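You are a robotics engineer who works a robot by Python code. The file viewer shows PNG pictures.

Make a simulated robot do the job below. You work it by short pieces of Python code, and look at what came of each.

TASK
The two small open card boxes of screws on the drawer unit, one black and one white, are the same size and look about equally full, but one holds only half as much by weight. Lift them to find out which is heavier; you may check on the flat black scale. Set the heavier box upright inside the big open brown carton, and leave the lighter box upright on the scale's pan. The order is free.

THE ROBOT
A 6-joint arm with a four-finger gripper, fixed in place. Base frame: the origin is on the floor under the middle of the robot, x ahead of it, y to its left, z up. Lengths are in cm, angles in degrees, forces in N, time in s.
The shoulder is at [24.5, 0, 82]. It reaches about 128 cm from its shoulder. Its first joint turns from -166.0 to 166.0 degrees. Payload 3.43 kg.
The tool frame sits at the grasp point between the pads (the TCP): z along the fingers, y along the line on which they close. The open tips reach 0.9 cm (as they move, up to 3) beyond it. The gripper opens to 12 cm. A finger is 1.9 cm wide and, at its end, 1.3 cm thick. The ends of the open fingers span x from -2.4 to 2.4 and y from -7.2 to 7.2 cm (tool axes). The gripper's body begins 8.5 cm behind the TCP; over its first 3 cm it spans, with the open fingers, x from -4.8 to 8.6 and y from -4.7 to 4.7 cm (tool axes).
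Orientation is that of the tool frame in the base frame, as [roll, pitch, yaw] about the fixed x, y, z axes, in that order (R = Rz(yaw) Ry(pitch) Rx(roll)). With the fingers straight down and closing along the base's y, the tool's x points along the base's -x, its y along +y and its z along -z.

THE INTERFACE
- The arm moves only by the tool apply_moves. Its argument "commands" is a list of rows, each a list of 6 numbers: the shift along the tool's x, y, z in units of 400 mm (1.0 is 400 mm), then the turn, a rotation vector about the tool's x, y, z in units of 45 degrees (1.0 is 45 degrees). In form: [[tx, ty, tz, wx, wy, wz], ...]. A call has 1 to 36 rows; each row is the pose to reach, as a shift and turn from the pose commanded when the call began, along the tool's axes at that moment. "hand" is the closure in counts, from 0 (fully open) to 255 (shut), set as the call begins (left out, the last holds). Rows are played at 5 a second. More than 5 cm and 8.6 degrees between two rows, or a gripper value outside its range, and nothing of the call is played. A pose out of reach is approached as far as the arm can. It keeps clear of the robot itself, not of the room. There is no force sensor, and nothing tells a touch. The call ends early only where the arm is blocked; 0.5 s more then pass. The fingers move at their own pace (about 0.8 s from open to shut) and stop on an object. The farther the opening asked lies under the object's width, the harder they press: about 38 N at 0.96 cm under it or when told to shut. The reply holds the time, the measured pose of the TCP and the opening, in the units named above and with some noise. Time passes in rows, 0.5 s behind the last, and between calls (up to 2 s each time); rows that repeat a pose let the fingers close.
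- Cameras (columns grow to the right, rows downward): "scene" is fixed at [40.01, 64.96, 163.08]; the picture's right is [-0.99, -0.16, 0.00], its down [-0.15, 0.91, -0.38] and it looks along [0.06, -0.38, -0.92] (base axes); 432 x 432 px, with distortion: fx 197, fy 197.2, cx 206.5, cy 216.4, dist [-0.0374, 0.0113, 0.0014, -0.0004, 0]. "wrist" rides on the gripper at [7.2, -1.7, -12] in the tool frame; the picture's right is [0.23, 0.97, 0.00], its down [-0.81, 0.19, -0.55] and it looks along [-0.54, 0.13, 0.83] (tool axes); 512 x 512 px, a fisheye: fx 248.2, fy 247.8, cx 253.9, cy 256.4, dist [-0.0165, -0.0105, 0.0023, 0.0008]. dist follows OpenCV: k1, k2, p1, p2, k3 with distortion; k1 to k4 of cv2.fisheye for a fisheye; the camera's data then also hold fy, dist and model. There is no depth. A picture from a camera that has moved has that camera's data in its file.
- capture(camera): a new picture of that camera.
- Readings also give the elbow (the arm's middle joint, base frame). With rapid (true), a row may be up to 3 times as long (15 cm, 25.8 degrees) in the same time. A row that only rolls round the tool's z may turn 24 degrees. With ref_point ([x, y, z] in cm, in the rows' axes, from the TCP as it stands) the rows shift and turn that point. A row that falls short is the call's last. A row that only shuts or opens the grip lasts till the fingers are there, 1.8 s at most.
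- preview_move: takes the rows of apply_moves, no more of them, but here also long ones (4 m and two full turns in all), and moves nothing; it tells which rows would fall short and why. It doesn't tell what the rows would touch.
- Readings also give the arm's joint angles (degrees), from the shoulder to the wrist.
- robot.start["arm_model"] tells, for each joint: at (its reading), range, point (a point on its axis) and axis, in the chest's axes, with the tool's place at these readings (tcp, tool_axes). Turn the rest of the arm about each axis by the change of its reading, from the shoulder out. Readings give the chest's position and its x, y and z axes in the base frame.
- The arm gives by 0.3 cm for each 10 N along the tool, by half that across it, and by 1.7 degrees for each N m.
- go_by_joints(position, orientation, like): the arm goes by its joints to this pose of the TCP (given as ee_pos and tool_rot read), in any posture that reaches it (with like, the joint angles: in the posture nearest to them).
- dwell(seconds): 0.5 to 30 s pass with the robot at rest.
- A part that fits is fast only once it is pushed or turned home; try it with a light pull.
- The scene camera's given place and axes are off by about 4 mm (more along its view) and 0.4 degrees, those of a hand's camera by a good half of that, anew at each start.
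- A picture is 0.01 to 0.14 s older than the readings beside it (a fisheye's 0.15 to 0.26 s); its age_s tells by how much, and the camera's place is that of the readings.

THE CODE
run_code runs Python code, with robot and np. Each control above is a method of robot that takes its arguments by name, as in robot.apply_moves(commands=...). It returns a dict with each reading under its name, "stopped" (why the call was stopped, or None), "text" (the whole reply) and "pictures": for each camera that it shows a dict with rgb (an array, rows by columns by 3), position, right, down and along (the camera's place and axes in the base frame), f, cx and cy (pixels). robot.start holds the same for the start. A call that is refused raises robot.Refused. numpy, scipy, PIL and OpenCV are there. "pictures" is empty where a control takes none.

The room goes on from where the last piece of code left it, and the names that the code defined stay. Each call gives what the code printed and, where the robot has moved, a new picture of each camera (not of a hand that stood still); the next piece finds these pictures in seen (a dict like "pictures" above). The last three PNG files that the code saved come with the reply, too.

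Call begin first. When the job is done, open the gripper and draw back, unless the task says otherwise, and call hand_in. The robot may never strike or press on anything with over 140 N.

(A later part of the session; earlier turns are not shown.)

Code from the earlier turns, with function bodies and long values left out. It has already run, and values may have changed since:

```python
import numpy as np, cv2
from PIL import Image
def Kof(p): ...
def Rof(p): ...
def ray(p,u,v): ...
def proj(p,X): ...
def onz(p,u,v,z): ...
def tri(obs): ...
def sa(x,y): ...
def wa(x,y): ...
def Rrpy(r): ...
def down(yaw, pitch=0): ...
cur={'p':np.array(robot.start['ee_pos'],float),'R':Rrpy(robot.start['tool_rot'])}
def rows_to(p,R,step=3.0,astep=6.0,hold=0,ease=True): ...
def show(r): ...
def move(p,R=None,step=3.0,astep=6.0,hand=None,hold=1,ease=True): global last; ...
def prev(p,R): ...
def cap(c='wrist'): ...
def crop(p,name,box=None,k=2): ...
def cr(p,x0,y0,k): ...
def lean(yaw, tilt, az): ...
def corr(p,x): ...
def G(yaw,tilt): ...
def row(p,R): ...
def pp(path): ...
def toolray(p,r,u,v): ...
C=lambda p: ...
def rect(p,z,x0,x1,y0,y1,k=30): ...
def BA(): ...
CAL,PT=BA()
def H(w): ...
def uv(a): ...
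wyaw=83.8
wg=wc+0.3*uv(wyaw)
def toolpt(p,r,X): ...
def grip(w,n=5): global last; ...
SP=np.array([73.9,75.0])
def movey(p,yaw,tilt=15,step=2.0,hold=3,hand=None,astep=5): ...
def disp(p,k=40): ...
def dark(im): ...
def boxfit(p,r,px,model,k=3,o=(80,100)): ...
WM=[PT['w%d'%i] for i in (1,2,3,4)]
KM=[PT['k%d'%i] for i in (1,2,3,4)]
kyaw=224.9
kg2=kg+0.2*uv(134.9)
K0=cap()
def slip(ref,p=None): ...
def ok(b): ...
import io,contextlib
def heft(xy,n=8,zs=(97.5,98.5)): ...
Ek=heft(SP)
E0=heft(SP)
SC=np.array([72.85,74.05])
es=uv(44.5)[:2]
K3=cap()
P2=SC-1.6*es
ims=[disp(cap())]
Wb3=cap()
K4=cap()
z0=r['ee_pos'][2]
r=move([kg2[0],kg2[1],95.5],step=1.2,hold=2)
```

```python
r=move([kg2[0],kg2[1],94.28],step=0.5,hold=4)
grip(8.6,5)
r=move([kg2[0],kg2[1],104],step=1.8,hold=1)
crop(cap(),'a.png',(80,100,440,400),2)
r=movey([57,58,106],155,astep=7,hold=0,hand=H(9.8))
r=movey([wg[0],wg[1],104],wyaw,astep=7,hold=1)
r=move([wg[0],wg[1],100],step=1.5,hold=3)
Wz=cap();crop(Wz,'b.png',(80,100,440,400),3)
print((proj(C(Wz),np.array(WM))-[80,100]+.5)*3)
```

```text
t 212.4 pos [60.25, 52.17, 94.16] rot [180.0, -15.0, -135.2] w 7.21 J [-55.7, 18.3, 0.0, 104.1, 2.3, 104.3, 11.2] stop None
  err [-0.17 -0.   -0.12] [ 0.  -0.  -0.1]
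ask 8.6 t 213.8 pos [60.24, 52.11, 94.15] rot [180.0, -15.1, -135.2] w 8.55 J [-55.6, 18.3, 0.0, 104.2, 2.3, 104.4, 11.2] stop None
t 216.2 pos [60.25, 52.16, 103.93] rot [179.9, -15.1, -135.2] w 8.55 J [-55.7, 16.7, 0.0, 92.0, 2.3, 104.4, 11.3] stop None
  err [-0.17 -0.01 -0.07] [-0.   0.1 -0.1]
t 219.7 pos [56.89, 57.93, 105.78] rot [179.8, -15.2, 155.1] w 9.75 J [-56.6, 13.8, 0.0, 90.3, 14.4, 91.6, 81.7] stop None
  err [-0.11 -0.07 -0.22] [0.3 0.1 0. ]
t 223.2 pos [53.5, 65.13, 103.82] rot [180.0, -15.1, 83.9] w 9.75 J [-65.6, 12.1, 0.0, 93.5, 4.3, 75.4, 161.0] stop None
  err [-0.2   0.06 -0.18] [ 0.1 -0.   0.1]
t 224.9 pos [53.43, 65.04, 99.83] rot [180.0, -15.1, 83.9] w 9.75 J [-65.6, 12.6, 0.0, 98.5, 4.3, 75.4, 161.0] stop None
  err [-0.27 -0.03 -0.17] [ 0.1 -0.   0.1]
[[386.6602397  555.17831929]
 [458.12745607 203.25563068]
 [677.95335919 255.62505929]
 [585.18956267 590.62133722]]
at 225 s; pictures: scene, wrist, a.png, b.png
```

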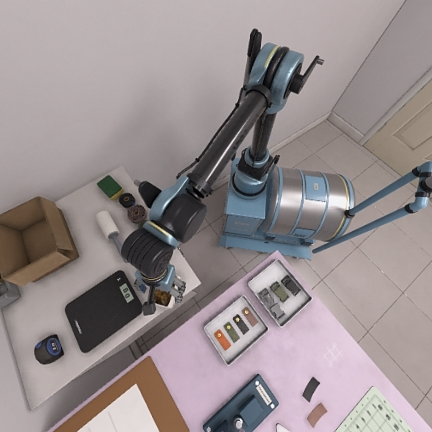

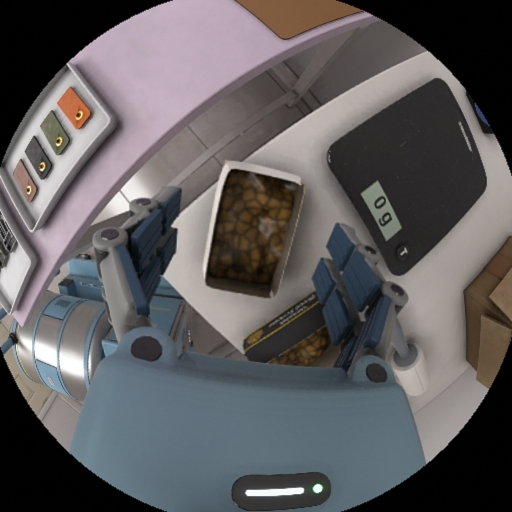

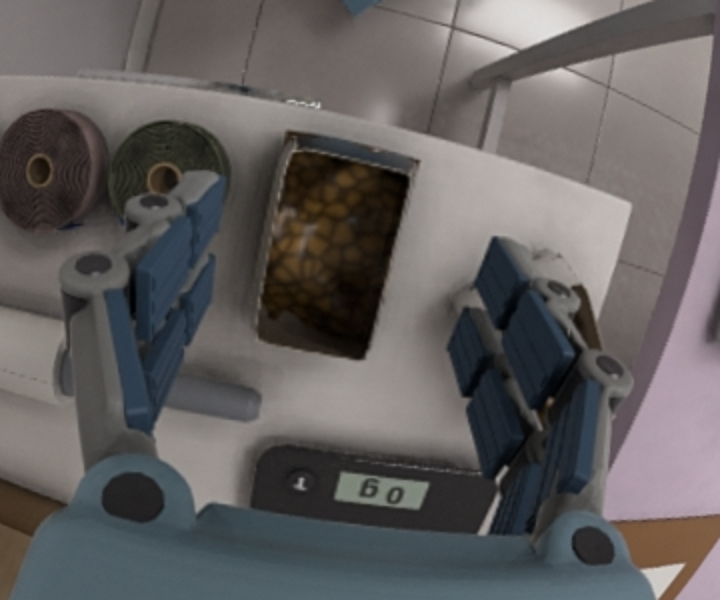

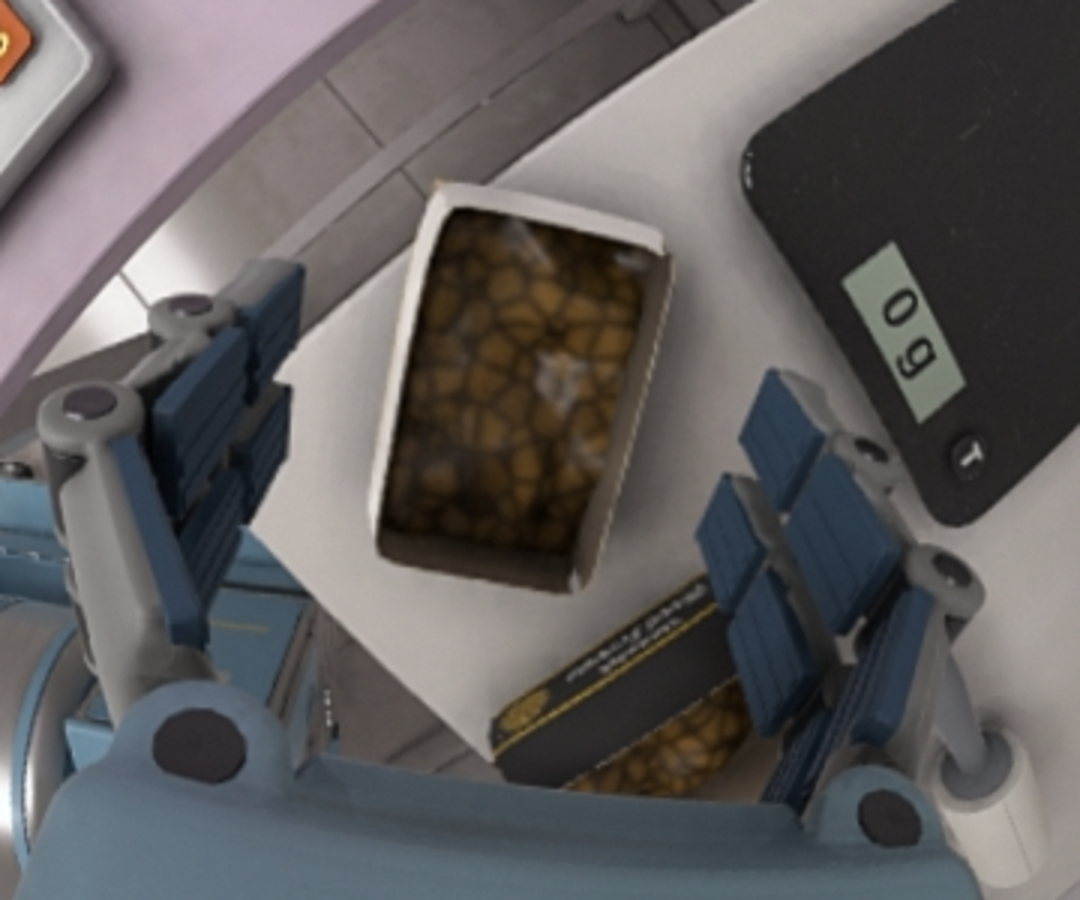

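```python
r=move([wg[0],wg[1],94.3],step=1.5,hold=3)
grip(7.5,3);r=grip(5.6,8); Q0=cap(); z0=r['ee_pos'][2]
r=move([wg[0],wg[1],96.3],step=0.6,hold=2); ok(slip(Q0))
r=move([wg[0],wg[1],99],step=1.0,hold=1); ok(slip(Q0))
r=movey([62.5,68.5,99],109,step=1.2,astep=4,hold=1); ok(slip(Q0))
r=movey([*P2,99],134,step=1.2,astep=4,hold=1); ok(slip(Q0))
r=move([*P2,96.7],step=0.8,hold=2); ok(slip(Q0))
r=move([*P2,z0+1.83+0.12],step=0.4,hold=4); Image.fromarray(disp(cap())).save('a.png')
```

```text
t 226.8 pos [53.5, 65.07, 94.19] rot [180.0, -15.1, 83.9] w 9.75 J [-65.5, 13.9, 0.0, 105.7, 4.3, 75.4, 160.8] stop None
  err [-0.2  -0.   -0.11] [ 0.1 -0.   0.1]
ask 7.5 t 227.8 pos [53.51, 65.04, 94.2] rot [-179.9, -15.1, 83.9] w 7.49 J [-65.4, 13.9, 0.0, 105.7, 4.4, 75.4, 160.8] stop None
ask 5.6 t 229.8 pos [53.51, 65.12, 94.23] rot [-179.9, -15.2, 83.9] w 7.23 J [-65.4, 14.0, 0.0, 105.7, 4.4, 75.4, 160.9] stop None
t 231.5 pos [53.55, 65.1, 96.23] rot [-179.7, -15.1, 83.9] w 7.23 J [-65.4, 13.4, 0.0, 103.2, 4.5, 75.4, 160.8] stop None
  err [-0.15  0.03 -0.07] [0.1 0.3 0.2]
  seat: corr,scale,du,dv (1.0, np.float64(1.0), 0, 0)
t 232.9 pos [53.49, 64.79, 98.92] rot [-179.8, -15.1, 83.9] w 7.23 J [-65.4, 12.6, 0.0, 99.8, 4.5, 75.4, 160.7] stop None
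  err [-0.21 -0.28 -0.08] [0.1 0.2 0.2]
  seat: corr,scale,du,dv (0.99, np.float64(1.0), 0, 0)
t 235.8 pos [62.3, 68.38, 98.9] rot [-179.8, -15.4, 108.8] w 7.23 J [-58.5, 22.8, 0.0, 96.2, 11.3, 80.1, 128.6] stop None
  err [-0.2  -0.12 -0.1 ] [ 0.3  0.3 -0.1]
  seat: corr,scale,du,dv (0.91, np.float64(1.0), 0, 0)
t 239.0 pos [71.54, 72.76, 98.78] rot [-179.9, -15.1, 133.8] w 7.23 J [-53.9, 37.5, 0.0, 87.8, 14.3, 87.0, 99.5] stop None
  err [-0.17 -0.17 -0.22] [ 0.   0.1 -0.2]
  seat: corr,scale,du,dv (0.83, np.float64(0.99), 0, 0)
t 240.5 pos [71.49, 72.89, 96.48] rot [180.0, -15.1, 133.8] w 7.23 J [-53.9, 37.6, 0.0, 90.7, 14.3, 87.0, 99.5] stop None
  err [-0.22 -0.04 -0.22] [ 0.1  0.1 -0.2]
  seat: corr,scale,du,dv (0.83, np.float64(0.99), 0, 0)
t 242.0 pos [71.52, 72.83, 96.01] rot [180.0, -15.1, 133.8] w 7.23 J [-53.9, 37.5, 0.0, 91.2, 14.3, 87.0, 99.6] stop None
  err [-0.19 -0.1  -0.17] [ 0.1  0.1 -0.2]
at 242 s; pictures: scene, wrist, a.png
```

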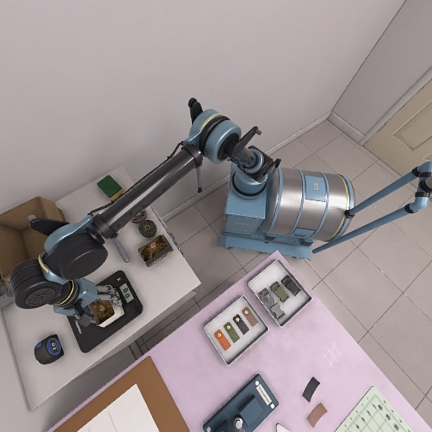

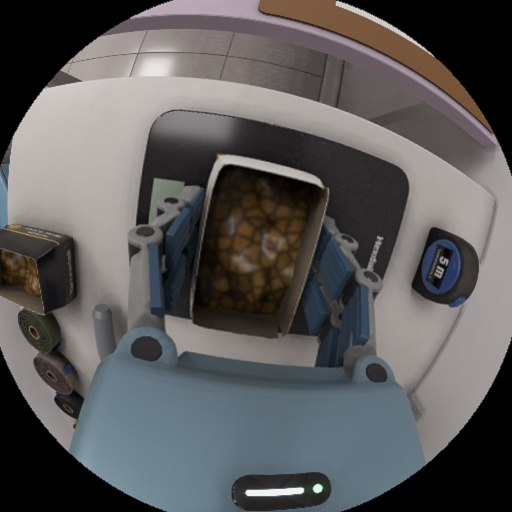

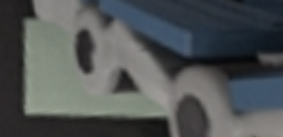

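```python
r=move([*P2,96.05],step=0.4,hold=4); ims=[disp(cap())]
grip(9.8,6)
r=move([*P2,101.5],step=1.5,hold=1)
r=move([*(P2-5.5*es),103],step=2,hold=8)
Ww3=cap(); ims.append(disp(Ww3)); robot.dwell(seconds=5); ims.append(disp(cap())); Image.fromarray(np.vstack(ims)).save('a.png')
```

```text
t 243.1 pos [71.53, 72.82, 95.99] rot [-179.9, -15.2, 133.8] w 7.23 J [-53.9, 37.6, 0.0, 91.2, 14.4, 87.1, 99.6] stop None
  err [-0.18 -0.11 -0.06] [ 0.1  0.2 -0.2]
ask 9.8 t 244.9 pos [71.58, 72.83, 95.96] rot [-179.8, -15.2, 133.8] w 9.78 J [-53.9, 37.6, 0.0, 91.4, 14.4, 87.1, 99.6] stop None
t 246.5 pos [71.54, 72.86, 101.48] rot [-179.8, -15.2, 133.8] w 9.78 J [-53.9, 37.9, 0.0, 84.0, 14.4, 87.1, 99.6] stop None
  err [-0.17 -0.07 -0.02] [ 0.   0.3 -0.1]
t 249.2 pos [67.69, 69.06, 102.8] rot [-179.8, -15.2, 133.8] w 9.78 J [-54.5, 30.3, 0.0, 87.1, 14.4, 87.0, 100.2] stop None
  err [-0.1  -0.01 -0.2 ] [ 0.   0.3 -0.1]
at 254 s; pictures: scene, wrist, a.png
```

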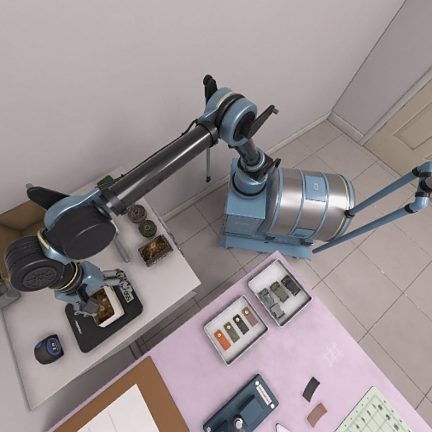

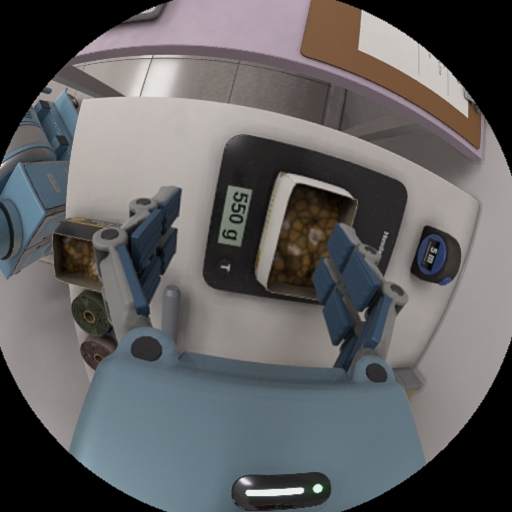

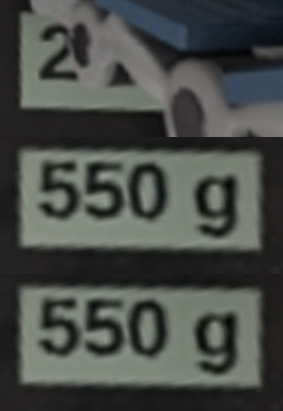

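```python
r=move([*P2,101.5],step=2,hold=1)
r=move([*P2,96.15],step=1.5,hold=3)
def series(n,dt=0.5):
    o=[]
    for i in range(n):
        r=robot.dwell(seconds=dt); o.append(r['ee_pos']+r['tool_rot'] if isinstance(r['ee_pos'],list) else list(r['ee_pos'])+list(r['tool_rot']))
    o=np.array(o); print('  z',o[:,2],'pitch',o[:,4]); return o
series(4)
grip(7.5,3);r=grip(5.6,8); Q1=cap()
series(4)
r=move([*P2,96.75],step=1,hold=0,ease=False)
series(14)
ok(slip(Q1))
print(r['text'])
```

```text
t 255.5 pos [71.55, 72.7, 101.19] rot [-179.7, -15.2, 133.8] w 9.78 J [-53.8, 37.7, 0.0, 84.4, 14.4, 87.2, 99.5] stop None
  err [-0.16 -0.23 -0.31] [-0.1  0.3 -0.1]
t 257.4 pos [71.6, 72.98, 96.05] rot [-179.8, -15.2, 133.8] w 9.78 J [-53.9, 37.7, 0.0, 91.2, 14.4, 87.1, 99.6] stop None
  err [-0.11  0.05 -0.1 ] [ 0.   0.3 -0.1]
  z [96.06 96.06 96.06 96.06] pitch [-15.2 -15.2 -15.2 -15.2]
ask 7.5 t 260.4 pos [71.61, 72.96, 96.05] rot [179.8, -14.9, 133.9] w 7.47 J [-53.9, 37.5, 0.0, 91.4, 14.1, 86.8, 99.5] stop None
ask 5.6 t 262.4 pos [71.55, 72.99, 96.05] rot [179.8, -15.1, 134.0] w 7.21 J [-54.0, 37.5, 0.0, 91.4, 14.2, 86.8, 99.6] stop None
  z [96.05 96.05 96.05 96.05] pitch [-15.  -15.  -15.  -15.1]
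t 265.0 pos [71.34, 72.9, 96.3] rot [179.8, -15.1, 133.9] w 7.21 J [-54.0, 37.4, 0.0, 90.9, 14.1, 86.8, 99.6] stop None
  err [-0.37 -0.03 -0.45] [ 0.2 -0.1 -0.2]
  z [96.29 96.3  96.3  96.3  96.3  96.3  96.3  96.3  96.3  96.3  96.3  96.3
 96.3  96.3 ] pitch [-15.1 -15.1 -15.1 -15.1 -15.1 -15.1 -15.1 -15.1 -15.1 -15.1 -15.1 -15.1
 -15.1 -15.1]
  seat: corr,scale,du,dv (1.0, np.float64(1.0), 0, 0)
time: 265.0
ee_pos: [71.34, 72.9, 96.3]
tool_rot: [179.8, -15.1, 133.9]
gripper_width: 7.21
joint angles: [-54.0, 37.4, 0.0, 90.9, 14.1, 86.8, 99.6]
elbow: [42.1, 24.56, 121.73]
joints allow a turn about the tool's z of: [70.0, -270.0]
chest position: [25.5, -0.04, 81.6]
chest axes: [[0.9999, 0.0, -0.0135], [0.0, 1.0, -0.0002], [0.0135, 0.0002, 0.9999]]
at 272 s; pictures: scene, wrist
```

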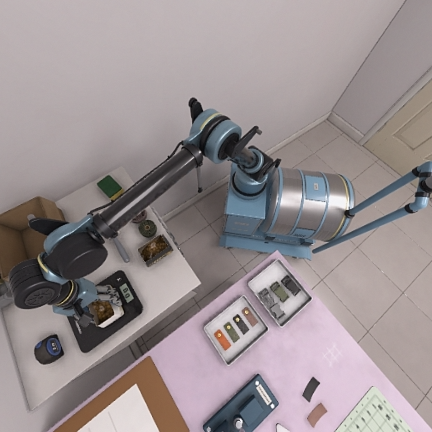

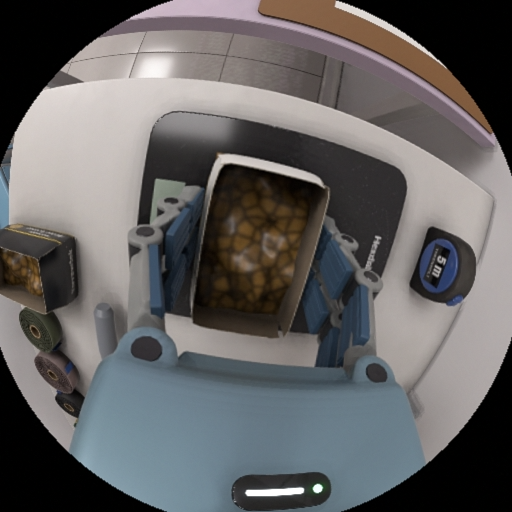

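```python
def q(p,**k):
    with contextlib.redirect_stdout(io.StringIO()): r=move(p,**k)
    return np.round(np.array(r['ee_pos'])-cur['p'],2)
print('zero',q([*P2,96.75],hold=2))
for z in (96.95,96.75,97.0,96.75,97.5,96.75,97.5,96.75): print(z,q([*P2,z],step=1,hold=0,ease=False))
print('down',q([*P2,96.15],step=0.5,hold=2))
grip(8.4,3)
print('empty')
for z in (96.75,96.15,96.75,96.15,96.75,96.15): print(z,q([*P2,z],step=1,hold=0,ease=False))
```

```text
zero [-0.37 -0.04 -0.45]
96.95 [-0.23  0.02 -0.3 ]
96.75 [-0.21  0.   -0.39]
97.0 [-0.12 -0.13 -0.22]
96.75 [-0.19 -0.04 -0.38]
97.5 [-0.04 -0.08 -0.43]
96.75 [-0.03  0.06 -0.23]
97.5 [-0.09  0.11 -0.26]
96.75 [-0.21  0.02 -0.3 ]
down [-0.12 -0.09 -0.16]
ask 8.4 t 279.1 pos [71.58, 72.8, 95.99] rot [179.8, -15.2, 133.9] w 8.35 J [-53.9, 37.5, 0.0, 91.4, 14.3, 86.9, 99.5] stop None
empty
96.75 [-0.1  -0.17 -0.04]
96.15 [-0.14 -0.13 -0.1 ]
96.75 [-0.11 -0.11 -0.14]
96.15 [-0.2  -0.2  -0.18]
96.75 [-0.1  -0.13 -0.08]
96.15 [-0.38 -0.21 -0.14]
at 282 s; pictures: scene, wrist
```

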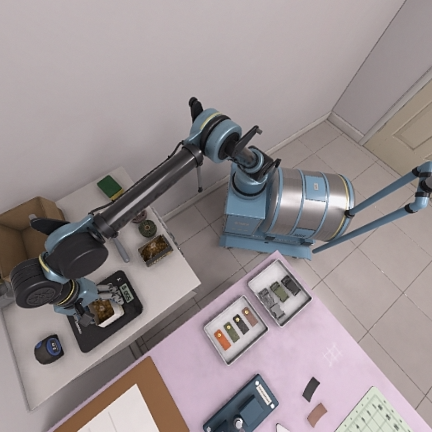

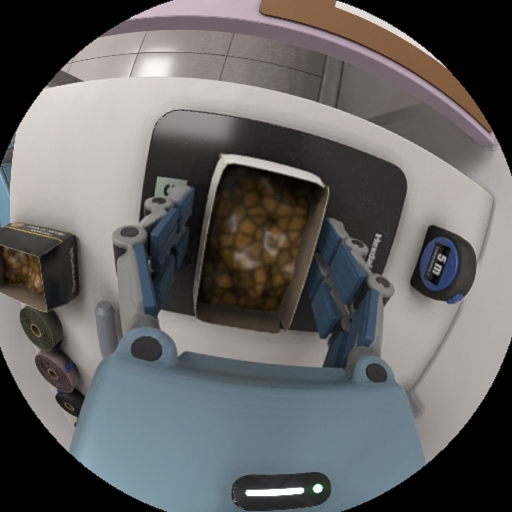

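```python
def lowheft(xy,zb,n=18):
    E=[]
    for i in range(n):
        for dz in (0.6,0.9): E.append(q([*xy,zb+dz],step=1,hold=0,ease=False))
    E=np.array(E); print('  thirds',[round(float(e[:,2].mean()),3) for e in np.array_split(E,3)],'mean',E.mean(0).round(3),'se',(E.std(0)/np.sqrt(len(E))).round(3)); return E
print('empty');Ew0=lowheft(P2,96.15)
q([*P2,96.15],step=1,hold=2)
grip(7.5,3);r=grip(5.6,8); Q1=cap()
print('white');Ew1=lowheft(P2,96.15); ok(slip(Q1))
q([*P2,96.15],step=0.5,hold=2)
grip(8.4,3)
print('empty');Ew2=lowheft(P2,96.15,9)
print('give white',np.r_[Ew0,Ew2][:,2].mean()-Ew1[:,2].mean())
```

```text
empty
  thirds [-0.091, -0.123, -0.18] mean [-0.205 -0.104 -0.131] se [0.013 0.016 0.013]
ask 7.5 t 303.9 pos [71.54, 72.77, 95.94] rot [179.8, -15.2, 133.9] w 7.49 J [-53.9, 37.4, 0.0, 91.5, 14.3, 86.9, 99.5] stop None
ask 5.6 t 305.9 pos [71.43, 72.81, 95.97] rot [179.9, -15.2, 134.0] w 7.22 J [-53.9, 37.3, 0.0, 91.5, 14.3, 86.9, 99.5] stop None
white
  thirds [-0.21, -0.157, -0.112] mean [-0.149 -0.064 -0.159] se [0.012 0.012 0.013]
  seat: corr,scale,du,dv (1.0, np.float64(1.0), 0, 0)
ask 8.4 t 328.1 pos [71.43, 72.78, 96.19] rot [-180.0, -15.2, 134.0] w 8.36 J [-53.8, 37.5, 0.0, 91.2, 14.4, 87.0, 99.5] stop None
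empty
  thirds [-0.103, -0.092, -0.12] mean [-0.203 -0.044 -0.105] se [0.023 0.021 0.017]
give white 0.03685185185185187
at 338 s; pictures: scene, wrist
```

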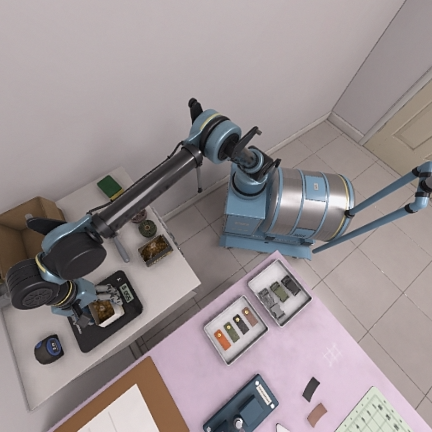

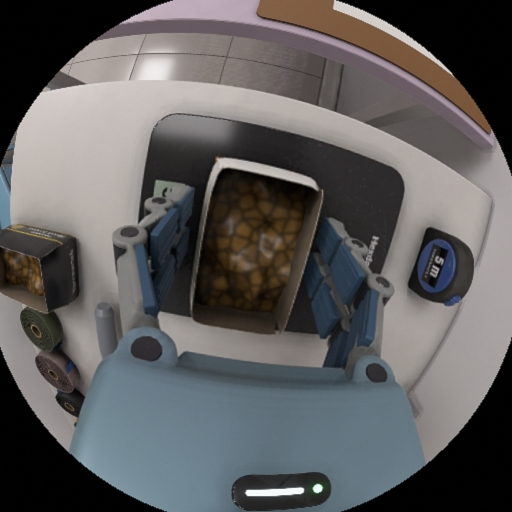

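```python
print(Ew0[:,2]);print(Ew1[:,2]);print(Ew2[:,2])
for E in (Ew0,Ew1,Ew2,E0,Ek):
    z=E[:,2]-E[:,2].mean(); print([round(float((z[k:]*z[:-k]).mean()/z.var()),2) for k in (1,2,3)],z.std().round(3))
```

```text
[-0.06 -0.01 -0.16 -0.11 -0.26 -0.18 -0.05 -0.05 -0.16 -0.12  0.04  0.03
 -0.04 -0.14 -0.19 -0.2  -0.16 -0.   -0.03 -0.1  -0.18 -0.15 -0.2  -0.09
 -0.22 -0.1  -0.15 -0.25 -0.14 -0.2  -0.12 -0.26 -0.13 -0.26 -0.13 -0.2 ]
[-0.26 -0.24 -0.2  -0.14 -0.25 -0.09 -0.18 -0.14 -0.27 -0.25 -0.24 -0.26
 -0.19 -0.21 -0.14 -0.13 -0.11 -0.17 -0.19 -0.14 -0.22 -0.15 -0.19 -0.04
 -0.11  0.03 -0.09 -0.17  0.01 -0.16 -0.06 -0.12 -0.02 -0.19 -0.22 -0.24]
[-0.05 -0.12 -0.13 -0.12 -0.09 -0.11 -0.2  -0.   -0.24 -0.04  0.   -0.07
 -0.18 -0.09  0.04 -0.17 -0.15 -0.17]
[0.28, 0.15, -0.22] 0.08
[0.3, 0.48, 0.11] 0.077
[-0.3, -0.2, -0.01] 0.073
[-0.21, -0.27, 0.12] 0.068
[0.2, 0.34, 0.12] 0.088
at 338 s; pictures: none, as the robot has not moved
```

```python
def qg(w,n):
    with contextlib.redirect_stdout(io.StringIO()): return grip(w,n)
def cycles(xy,zb,n,ref):
    out=[]
    for c in range(n):
        e=[q([*xy,zb+dz],step=1,hold=0,ease=False)[2] for dz in (0.7,0.95,0.7,0.95)]
        q([*xy,zb],step=0.5,hold=1)
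        r=qg(5.6,6); assert 7.0<r['gripper_width']<7.4
        l=[q([*xy,zb+dz],step=1,hold=0,ease=False)[2] for dz in (0.7,0.95,0.7,0.95)]
        q([*xy,zb],step=0.5,hold=1)
        qg(8.3,3)
        out.append(e+l)
    out=np.array(out); print(out); d=out[:,:4].mean(1)-out[:,4:].mean(1); print('give',d.round(2),d.mean().round(3),(d.std(ddof=1)/np.sqrt(n)).round(3)); slip(ref); return out
Cw=cycles(P2,96.15,8,Q1)
```

```text
[[-0.06 -0.19 -0.24 -0.2  -0.32 -0.2  -0.24 -0.2 ]
 [-0.21 -0.33 -0.21 -0.15 -0.11 -0.1  -0.07 -0.04]
 [-0.19 -0.17 -0.09 -0.13 -0.31 -0.12 -0.21 -0.03]
 [ 0.08 -0.09 -0.07 -0.09 -0.35 -0.23 -0.12 -0.19]
 [-0.27 -0.27 -0.07 -0.09 -0.49 -0.28 -0.35 -0.23]
 [-0.2  -0.08 -0.17 -0.19 -0.26 -0.06 -0.18 -0.22]
 [ 0.07 -0.14 -0.1  -0.11 -0.56 -0.32 -0.1  -0.23]
 [ 0.04 -0.17 -0.19 -0.1  -0.42 -0.18 -0.26 -0.26]]
give [ 0.07 -0.15  0.02  0.18  0.16  0.02  0.23  0.18] 0.089 0.044
  seat: corr,scale,du,dv (0.99, np.float64(1.0), 2, -3)
at 411 s; pictures: scene, wrist
```

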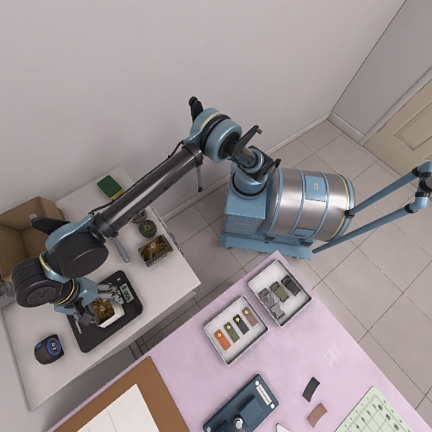

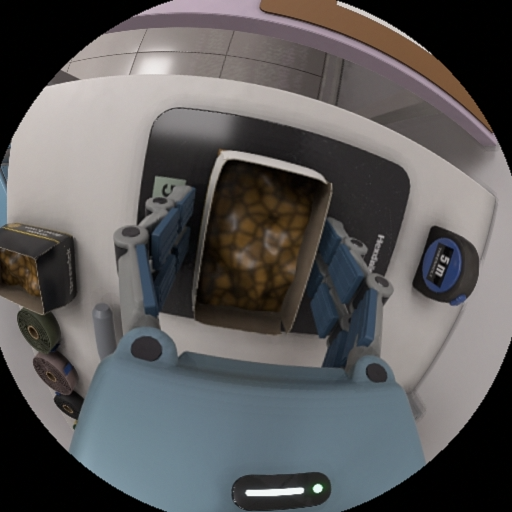

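```python
def firsts(xy,zb,n,wopen=8.3):
    out=[]
    q([*xy,zb],step=0.5,hold=1)
    for c in range(n):
        e=q([*xy,zb+0.7],step=1,hold=0,ease=False)[2]
        q([*xy,zb],step=0.5,hold=1)
        r=qg(5.6,6); assert 7.0<r['gripper_width']<7.4
        l=q([*xy,zb+0.7],step=1,hold=0,ease=False)[2]
        q([*xy,zb],step=0.5,hold=1)
        qg(wopen,3)
        out.append([e,l])
    out=np.array(out); print(out.T); print('empty',out[:,0].mean().round(3),'loaded',out[:,1].mean().round(3),'se',(out.std(0,ddof=1)/np.sqrt(n)).round(3)); return out
Fw=firsts(P2,96.15,10); slip(Q1)
grip(9.8,3)
r=move([*P2,103],step=1.5,hold=1)
r=movey([66,62,104],180,step=3,astep=7,hold=0)
r=movey([kg2[0],kg2[1],104],kyaw,step=3,astep=7,hold=1,hand=H(8.6))
r=move([kg2[0],kg2[1],99.5],step=1.5,hold=2)
Wk2=cap();crop(Wk2,'a.png',(80,100,440,400),3)
print((proj(C(Wk2),np.array(KM))-[80,100]+.5)*3)
```

```text
[[-0.33 -0.11 -0.16 -0.15 -0.13 -0.29 -0.11 -0.21 -0.14 -0.24]
 [-0.27 -0.46 -0.4  -0.43 -0.28 -0.41 -0.28 -0.21 -0.43 -0.5 ]]
empty -0.187 loaded -0.367 se [0.024 0.031]
  seat: corr,scale,du,dv (0.99, np.float64(1.01), 0, -2)
ask 9.8 t 471.0 pos [71.73, 72.8, 95.78] rot [-180.0, -15.2, 134.1] w 9.74 J [-53.8, 37.5, 0.0, 91.5, 14.4, 87.0, 99.4] stop None
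t 473.0 pos [71.62, 72.76, 102.99] rot [-180.0, -15.2, 134.1] w 9.74 J [-53.8, 38.1, 0.0, 81.9, 14.4, 87.1, 99.4] stop None
  err [-0.09 -0.17 -0.01] [0.1 0.1 0.1]
t 475.6 pos [66.01, 61.79, 103.72] rot [179.8, -15.0, -179.9] w 9.74 J [-53.3, 27.3, 0.0, 87.6, 11.6, 98.2, 54.2] stop None
  err [ 0.01 -0.21 -0.28] [0.2 0.  0. ]
t 478.1 pos [60.24, 51.84, 104.06] rot [179.8, -15.1, -135.4] w 8.56 J [-55.5, 16.5, 0.0, 91.8, 2.5, 104.4, 11.3] stop None
  err [-0.18 -0.33  0.06] [ 0.1  0.2 -0.4]
t 479.8 pos [60.41, 51.87, 99.37] rot [179.9, -15.3, -135.3] w 8.56 J [-55.4, 17.0, 0.0, 97.8, 2.4, 104.4, 11.2] stop None
  err [-0.01 -0.3  -0.13] [-0.1  0.3 -0.2]
[[653.85920012 273.21666024]
 [561.38777742 607.55816739]
 [372.03457642 576.07097212]
 [433.66515931 224.30591913]]
at 480 s; pictures: scene, wrist, a.png
```

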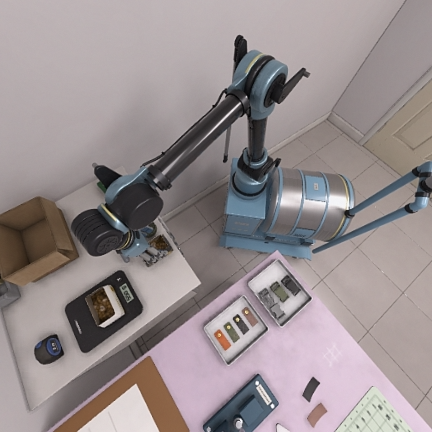

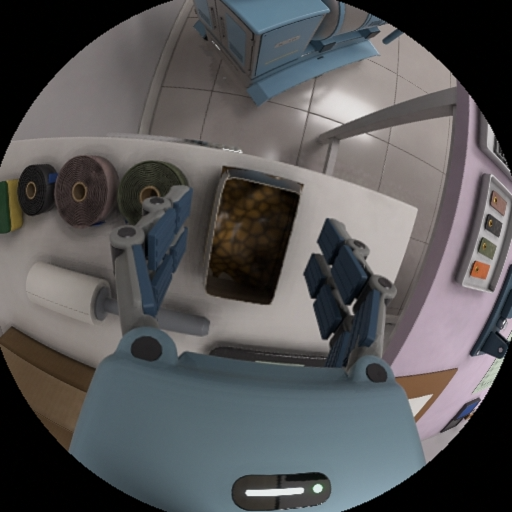

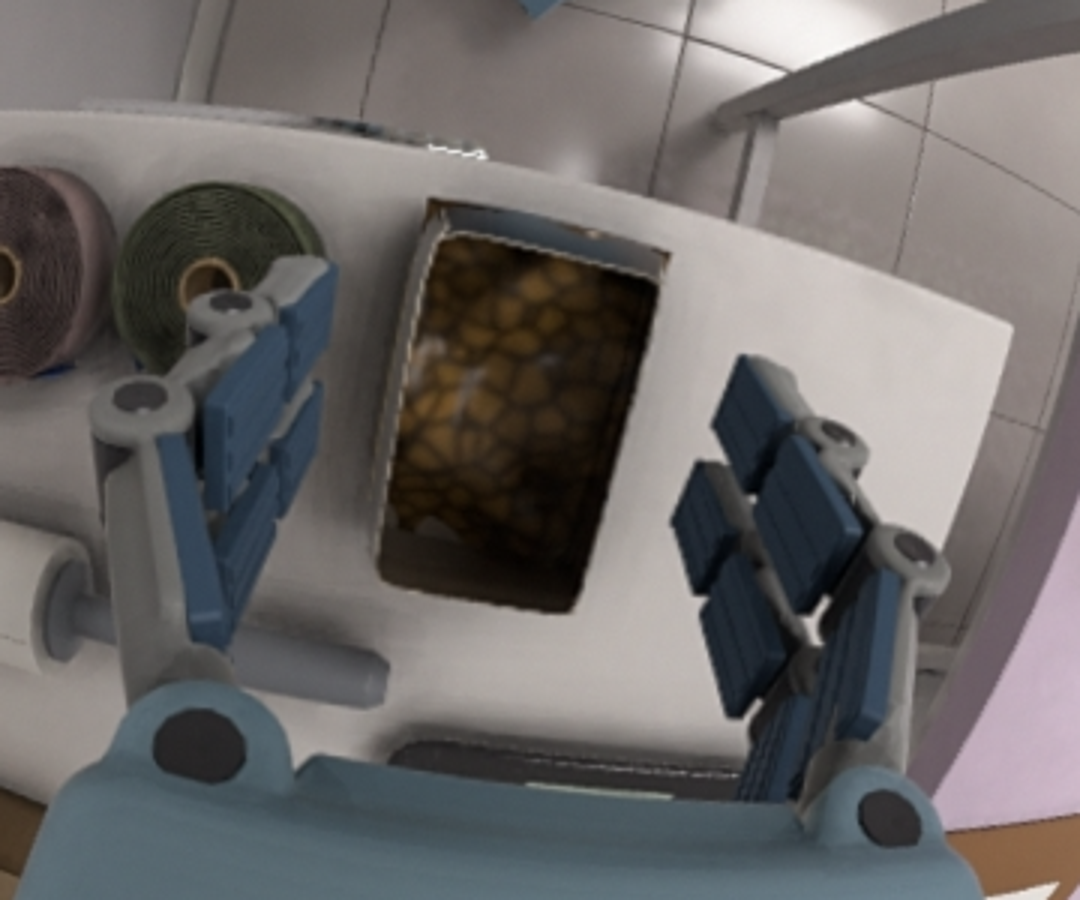

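```python
KP=kg2[:2]+0.1*uv(134.9)[:2]
r=move([*KP,95.5],step=1.5,hold=0)
r=move([*KP,94.35],step=0.8,hold=2)
Fk=firsts(KP,94.35,10,8.2); slip(K0)
```

```text
t 481.3 pos [60.42, 52.11, 95.45] rot [179.9, -15.3, -135.3] w 8.56 J [-55.4, 18.0, 0.0, 102.7, 2.4, 104.4, 11.2] stop None
  err [ 0.07 -0.13 -0.05] [-0.1  0.3 -0.2]
t 482.5 pos [60.33, 52.18, 94.11] rot [-180.0, -15.3, -135.3] w 8.56 J [-55.5, 18.5, 0.0, 104.1, 2.5, 104.4, 11.3] stop None
  err [-0.02 -0.06 -0.24] [-0.2  0.2 -0.2]
[[-0.13 -0.1  -0.08 -0.24 -0.15 -0.09 -0.12 -0.24 -0.23 -0.15]
 [-0.29 -0.51 -0.38 -0.32 -0.22 -0.37 -0.48 -0.6  -0.48 -0.32]]
empty -0.153 loaded -0.397 se [0.02  0.037]
  seat: corr,scale,du,dv (0.98, np.float64(0.99), 0, 2)
at 541 s; pictures: scene, wrist
```

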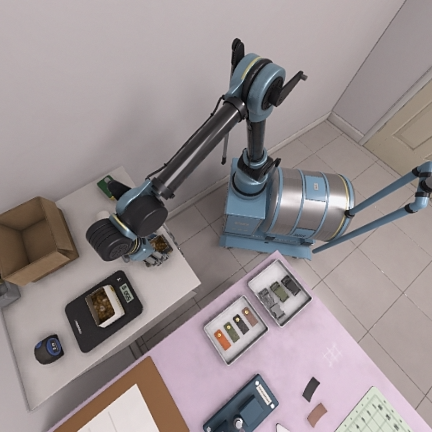

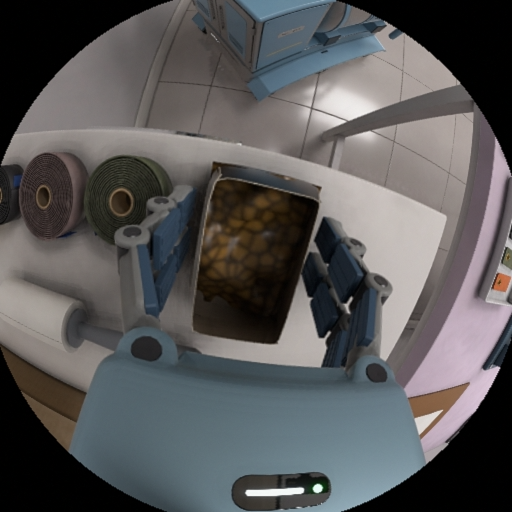

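```python
r=move([*KP,104],step=1.8,hold=0)
r=movey([66,62,104],180,step=3,astep=7,hold=0,hand=H(9.6))
r=movey([*P2,103],134,step=3,astep=7,hold=1)
r=move([*P2,96.15],step=1.5,hold=3); b=slip(Q1); assert abs(b[2])<6 and abs(b[3])<8
grip(7.5,3);r=grip(5.6,6); Q2=cap()
r=move([*P2,97.6],step=0.6,hold=0); ok(slip(Q2))
r=move([*SP,97.6],step=1,hold=0)
r=move([*SP,96.5],step=0.6,hold=1); ok(slip(Q2))
r=move([*SP,96.08],step=0.4,hold=3); ims=[disp(cap())]
grip(8.3,4); ims.append(disp(cap()))
grip(5.6,6); ims.append(disp(cap()))
for z in (95.95,96.15): r=move([*SP,z],step=1,hold=4); ims.append(disp(cap()))
grip(9.8,5)
Image.fromarray(np.vstack(ims)).save('a.png')
```

```text
t 542.8 pos [60.3, 52.2, 103.8] rot [179.9, -14.9, -135.2] w 8.16 J [-55.8, 16.6, 0.0, 92.1, 2.4, 104.1, 11.4] stop None
  err [-0.05 -0.04 -0.2 ] [ 0.1 -0.  -0.1]
t 545.3 pos [65.87, 61.85, 103.8] rot [-180.0, -14.9, -179.8] w 9.55 J [-53.4, 27.5, 0.0, 87.3, 11.5, 98.5, 54.1] stop None
  err [-0.13 -0.15 -0.2 ] [ 0.  -0.1  0.2]
t 548.0 pos [71.79, 72.73, 102.67] rot [179.9, -15.1, 134.2] w 9.55 J [-53.7, 38.1, 0.0, 82.2, 14.3, 87.1, 99.0] stop None
  err [ 0.08 -0.2  -0.33] [0.1 0.  0.2]
t 550.3 pos [71.56, 72.87, 96.07] rot [179.9, -15.1, 134.3] w 9.55 J [-53.9, 37.6, 0.0, 91.3, 14.3, 87.0, 99.1] stop None
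  err [-0.15 -0.06 -0.08] [0.1 0.  0.3]
  seat: corr,scale,du,dv (0.99, np.float64(1.01), -1, -2)
ask 7.5 t 551.3 pos [71.57, 72.85, 96.07] rot [-179.9, -15.2, 133.7] w 7.49 J [-53.8, 37.6, 0.0, 91.3, 14.3, 86.9, 99.6] stop None
ask 5.6 t 552.9 pos [71.6, 72.83, 96.08] rot [179.9, -15.2, 133.9] w 7.19 J [-53.8, 37.6, 0.0, 91.3, 14.4, 87.0, 99.5] stop None
t 554.2 pos [71.56, 72.82, 97.43] rot [-179.9, -15.2, 133.9] w 7.19 J [-53.9, 37.5, 0.0, 89.5, 14.4, 87.0, 99.6] stop None
  err [-0.15 -0.11 -0.17] [ 0.1  0.2 -0.1]
  seat: corr,scale,du,dv (1.0, np.float64(1.0), 0, 0)
t 555.6 pos [73.91, 74.97, 97.3] rot [-179.9, -15.2, 133.9] w 7.19 J [-53.5, 42.1, 0.0, 86.1, 14.4, 87.1, 99.3] stop None
  err [ 0.01 -0.03 -0.3 ] [ 0.1  0.2 -0.1]
t 556.6 pos [73.89, 74.9, 96.25] rot [-179.9, -15.2, 133.9] w 7.19 J [-53.4, 42.1, 0.0, 87.7, 14.4, 87.1, 99.2] stop None
  err [-0.01 -0.1  -0.25] [ 0.1  0.2 -0.1]
  seat: corr,scale,du,dv (1.0, np.float64(1.0), 0, 0)
t 557.7 pos [73.86, 74.89, 95.94] rot [-180.0, -15.2, 133.9] w 7.19 J [-53.4, 42.1, 0.0, 88.0, 14.4, 87.1, 99.2] stop None
  err [-0.04 -0.11 -0.14] [ 0.1  0.1 -0.1]
ask 8.3 t 558.9 pos [74.02, 74.81, 95.87] rot [-179.8, -15.3, 133.8] w 8.26 J [-53.4, 42.1, 0.0, 88.2, 14.5, 87.1, 99.1] stop None
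ask 5.6 t 560.5 pos [74.03, 74.79, 95.89] rot [-179.8, -15.3, 133.8] w 7.21 J [-53.3, 42.1, 0.0, 88.2, 14.5, 87.1, 99.1] stop None
t 561.6 pos [73.84, 74.75, 95.86] rot [-179.9, -15.4, 133.8] w 7.21 J [-53.4, 41.9, 0.0, 88.3, 14.6, 87.1, 99.1] stop None
  err [-0.06 -0.25 -0.09] [ 0.2  0.3 -0.2]
t 562.7 pos [73.81, 74.8, 95.82] rot [-179.8, -15.4, 133.8] w 7.21 J [-53.4, 42.0, 0.0, 88.3, 14.6, 87.1, 99.2] stop None
  err [-0.09 -0.2  -0.33] [ 0.2  0.4 -0.1]
ask 9.8 t 564.1 pos [73.81, 74.78, 95.82] rot [179.6, -15.1, 133.9] w 9.78 J [-53.5, 41.7, 0.0, 88.4, 14.3, 86.7, 99.1] stop None
at 564 s; pictures: scene, wrist, a.png
```

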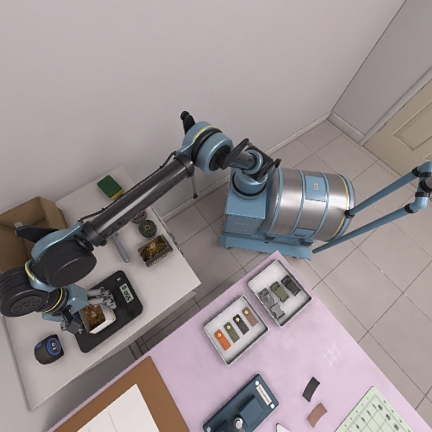

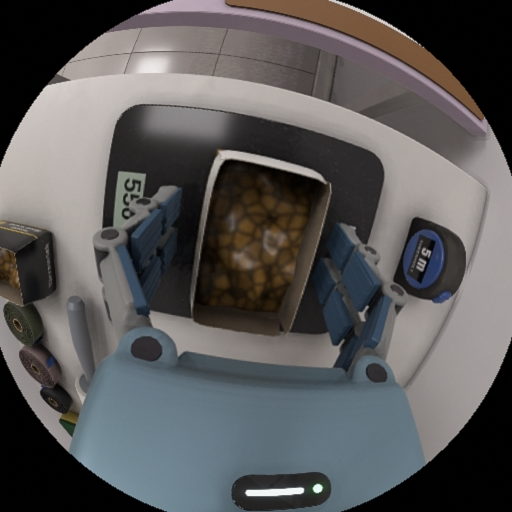

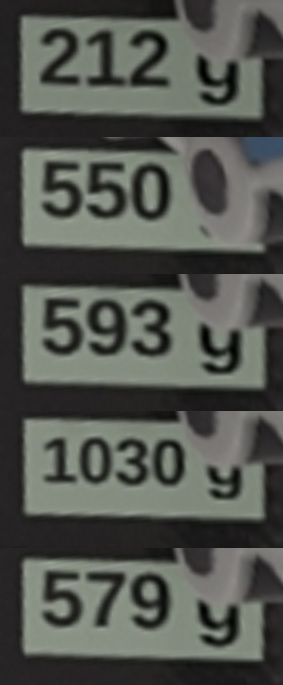

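```python
r=move([*SP,102],step=1.5,hold=0)
r=movey([66,62,104],180,step=3,astep=7,hold=0,hand=H(8.6))
KG=KP+0.6*uv(kyaw)[:2]
r=movey([*KG,104],kyaw,step=3,astep=7,hold=1)
r=move([*KG,99.5],step=1.5,hold=2)
Wk3=cap();rk3=r;crop(Wk3,'a.png',(80,100,440,400),3)
print((proj(C(Wk3),np.array(KM))-[80,100]+.5)*3)
CC=np.mean([PT['rim'+c] for c in 'ABCD'],0)[:2]; er=uv(42.2)[:2]; print(CC)
for yaw in (48,50,52):
    print(yaw,pp([([70,50,101],G(160,15)),([80,45,101],G(100,15)),([*(CC-21*er),101],G(yaw,15)),([*(CC-20*er),109],G(yaw,15)),([*(CC-3*er),109],G(yaw,15)),([*(CC),108.2],G(yaw,15)),([*(CC+0.7*er),107],G(yaw,15)),([*(CC+1.3*er),105.5],G(yaw,15)),([*(CC+1.3*er),100],G(yaw,15)),([*(CC+1.3*er),94.3],G(yaw,15))]))
```

```text
t 565.8 pos [74.06, 74.89, 101.98] rot [179.6, -15.1, 133.9] w 9.78 J [-53.4, 43.0, 0.0, 79.5, 14.3, 86.8, 99.1] stop None
  err [ 0.16 -0.11 -0.02] [ 0.3 -0.2 -0.2]
t 568.5 pos [65.91, 61.78, 103.79] rot [-180.0, -15.1, 179.9] w 8.57 J [-53.4, 27.4, 0.0, 87.3, 11.5, 98.5, 54.4] stop None
  err [-0.09 -0.22 -0.21] [ 0.   0.1 -0.1]
t 571.0 pos [59.76, 51.43, 103.85] rot [179.9, -14.8, -135.0] w 8.57 J [-55.7, 15.7, 0.0, 92.3, 2.4, 104.0, 11.1] stop None
  err [-0.17 -0.39 -0.15] [ 0.2 -0.1  0.1]
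t 572.5 pos [60.01, 51.68, 99.35] rot [179.9, -14.8, -135.1] w 8.57 J [-55.7, 16.4, 0.0, 97.9, 2.4, 104.0, 11.1] stop None
  err [ 0.08 -0.14 -0.15] [ 0.2 -0.1 -0. ]
[[635.41589604 288.72695916]
 [542.32497402 617.33005445]
 [355.70728865 584.78746809]
 [416.01194401 239.56455473]]
[102.38400327  56.34993214]
48 every row is in reach
50 every row is in reach
52 every row is in reach
at 573 s; pictures: scene, wrist, a.png
```

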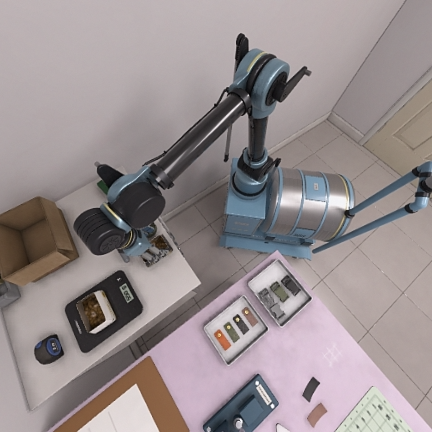

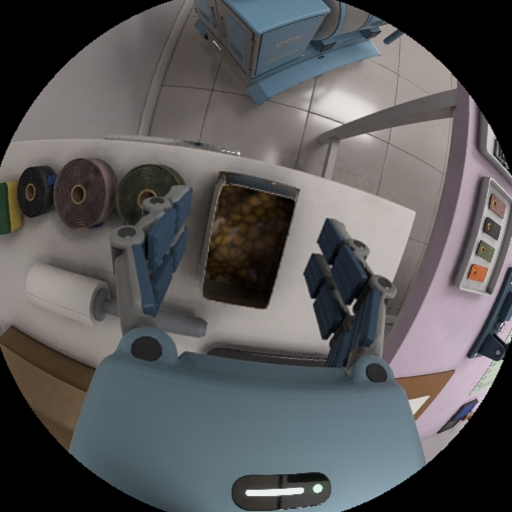

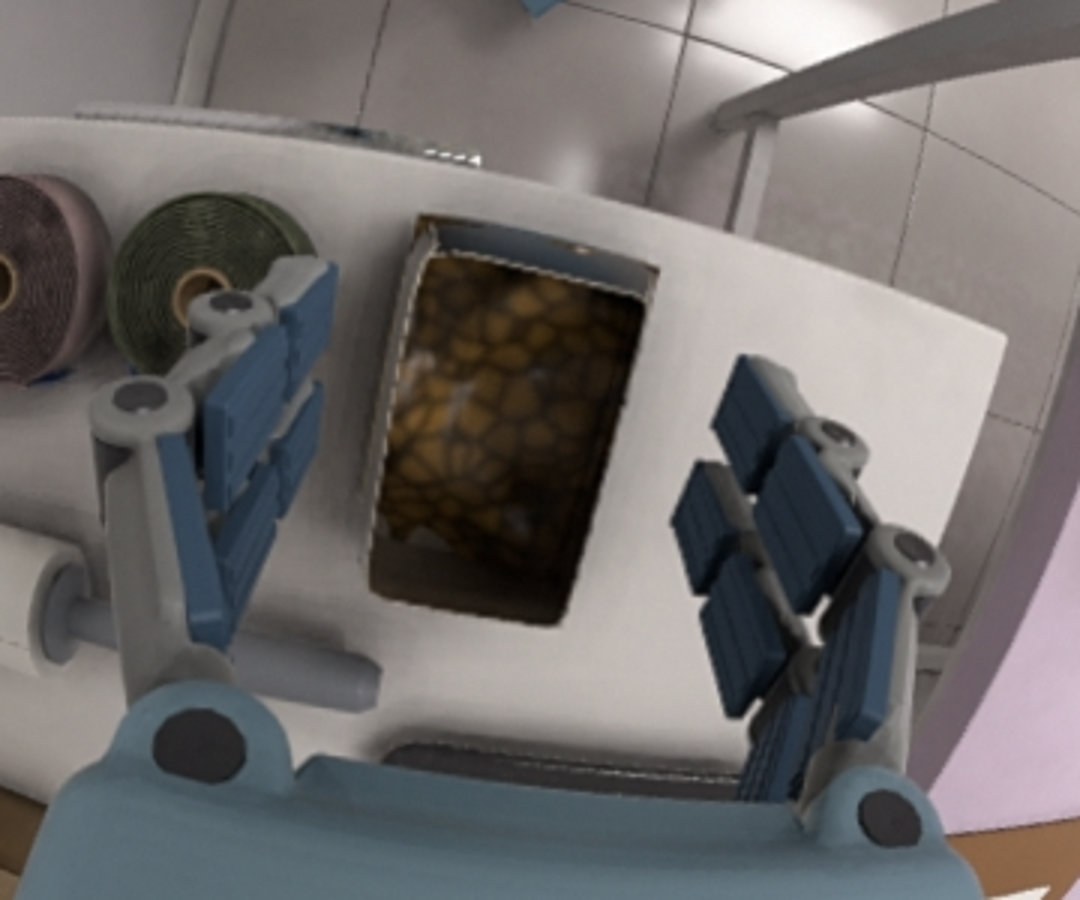

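```python
xk=boxfit(Wk3,rk3,[(648,302),(560,627),(369,592),(430,252)],KM)
KG=xk[3:5]+0.9*uv(kyaw)[:2]+np.array([0.12,0.12]); print(KG)
r=move([*KG,95.8],step=1.5,hold=0)
r=move([*KG,94.35],step=0.8,hold=3)
grip(7.5,3);r=grip(5.6,8); K5=cap(); rK5=r; zpick=r['ee_pos'][2]; crop(K5,'a.png',(80,100,440,400),3)
r=move([*KG,96.3],step=0.6,hold=1); ok(slip(K5))
r=move([*KG,101],step=1.2,hold=0); ok(slip(K5))
r=movey([69,50,101],165,step=1.5,astep=4,hold=0); ok(slip(K5))
r=movey([77,46,101],105,step=1.5,astep=4,hold=0); ok(slip(K5))
r=movey([*(CC-23*er),101],49,step=1.5,astep=4,hold=2); ok(slip(K5))
crop(cap(),'b.png')
```

```text
rot [1.9 2.  0.5] rim centre [60.71 52.78 95.25] rel TCP [ 0.7  1.1 -4.1] res 1.1
[60.1885397  52.26018831]
t 573.6 pos [60.1, 51.95, 95.62] rot [179.9, -14.8, -135.1] w 8.57 J [-55.7, 17.6, 0.0, 102.5, 2.4, 104.1, 11.1] stop None
  err [-0.09 -0.31 -0.18] [ 0.2 -0.1 -0. ]
t 574.9 pos [60.1, 52.01, 94.14] rot [179.9, -14.8, -135.1] w 8.57 J [-55.7, 18.0, 0.0, 104.3, 2.4, 104.0, 11.1] stop None
  err [-0.09 -0.25 -0.21] [ 0.2 -0.1 -0. ]
ask 7.5 t 575.9 pos [60.09, 51.98, 94.04] rot [179.8, -14.8, -135.1] w 7.49 J [-55.7, 18.1, 0.0, 104.3, 2.4, 104.1, 11.1] stop None
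ask 5.6 t 578.1 pos [60.1, 51.95, 94.05] rot [179.8, -14.8, -135.2] w 7.23 J [-55.6, 18.1, 0.0, 104.3, 2.5, 104.1, 11.2] stop None
t 579.8 pos [60.02, 52.07, 96.01] rot [179.7, -14.9, -135.1] w 7.23 J [-55.7, 17.7, 0.0, 101.9, 2.5, 104.2, 11.1] stop None
  err [-0.17 -0.19 -0.29] [ 0.3  0.1 -0.1]
  seat: corr,scale,du,dv (0.99, np.float64(1.0), 0, 0)
t 581.6 pos [60.15, 52.05, 100.92] rot [179.7, -14.9, -135.1] w 7.23 J [-55.7, 16.6, 0.0, 95.9, 2.5, 104.1, 11.2] stop None
  err [-0.04 -0.21 -0.08] [ 0.3  0.1 -0.1]
  seat: corr,scale,du,dv (0.99, np.float64(1.0), 0, 0)
t 586.8 pos [69.0, 50.0, 100.71] rot [180.0, -15.2, 165.0] w 7.23 J [-44.6, 17.1, 0.0, 95.7, 12.6, 97.0, 60.4] stop None
  err [ 0.    0.   -0.29] [ 0.1  0.2 -0. ]
  seat: corr,scale,du,dv (0.78, np.float64(0.99), 0, 0)
t 592.2 pos [76.89, 45.81, 100.86] rot [-179.9, -15.0, 105.0] w 7.23 J [-37.2, 13.8, 0.0, 96.5, 13.6, 83.8, 111.4] stop None
  err [-0.11 -0.19 -0.14] [-0.   0.1  0. ]
  seat: corr,scale,du,dv (0.61, np.float64(1.0), 0, 0)
t 597.0 pos [85.15, 40.62, 100.54] rot [-179.6, -14.9, 48.8] w 7.23 J [-33.1, 13.6, 0.0, 96.8, 4.0, 75.0, 163.7] stop None
  err [-0.2  -0.28 -0.46] [ 0.2  0.4 -0.1]
  seat: corr,scale,du,dv (0.76, np.float64(1.0), 0, 0)
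at 597 s; pictures: scene, wrist, a.png, b.png
```

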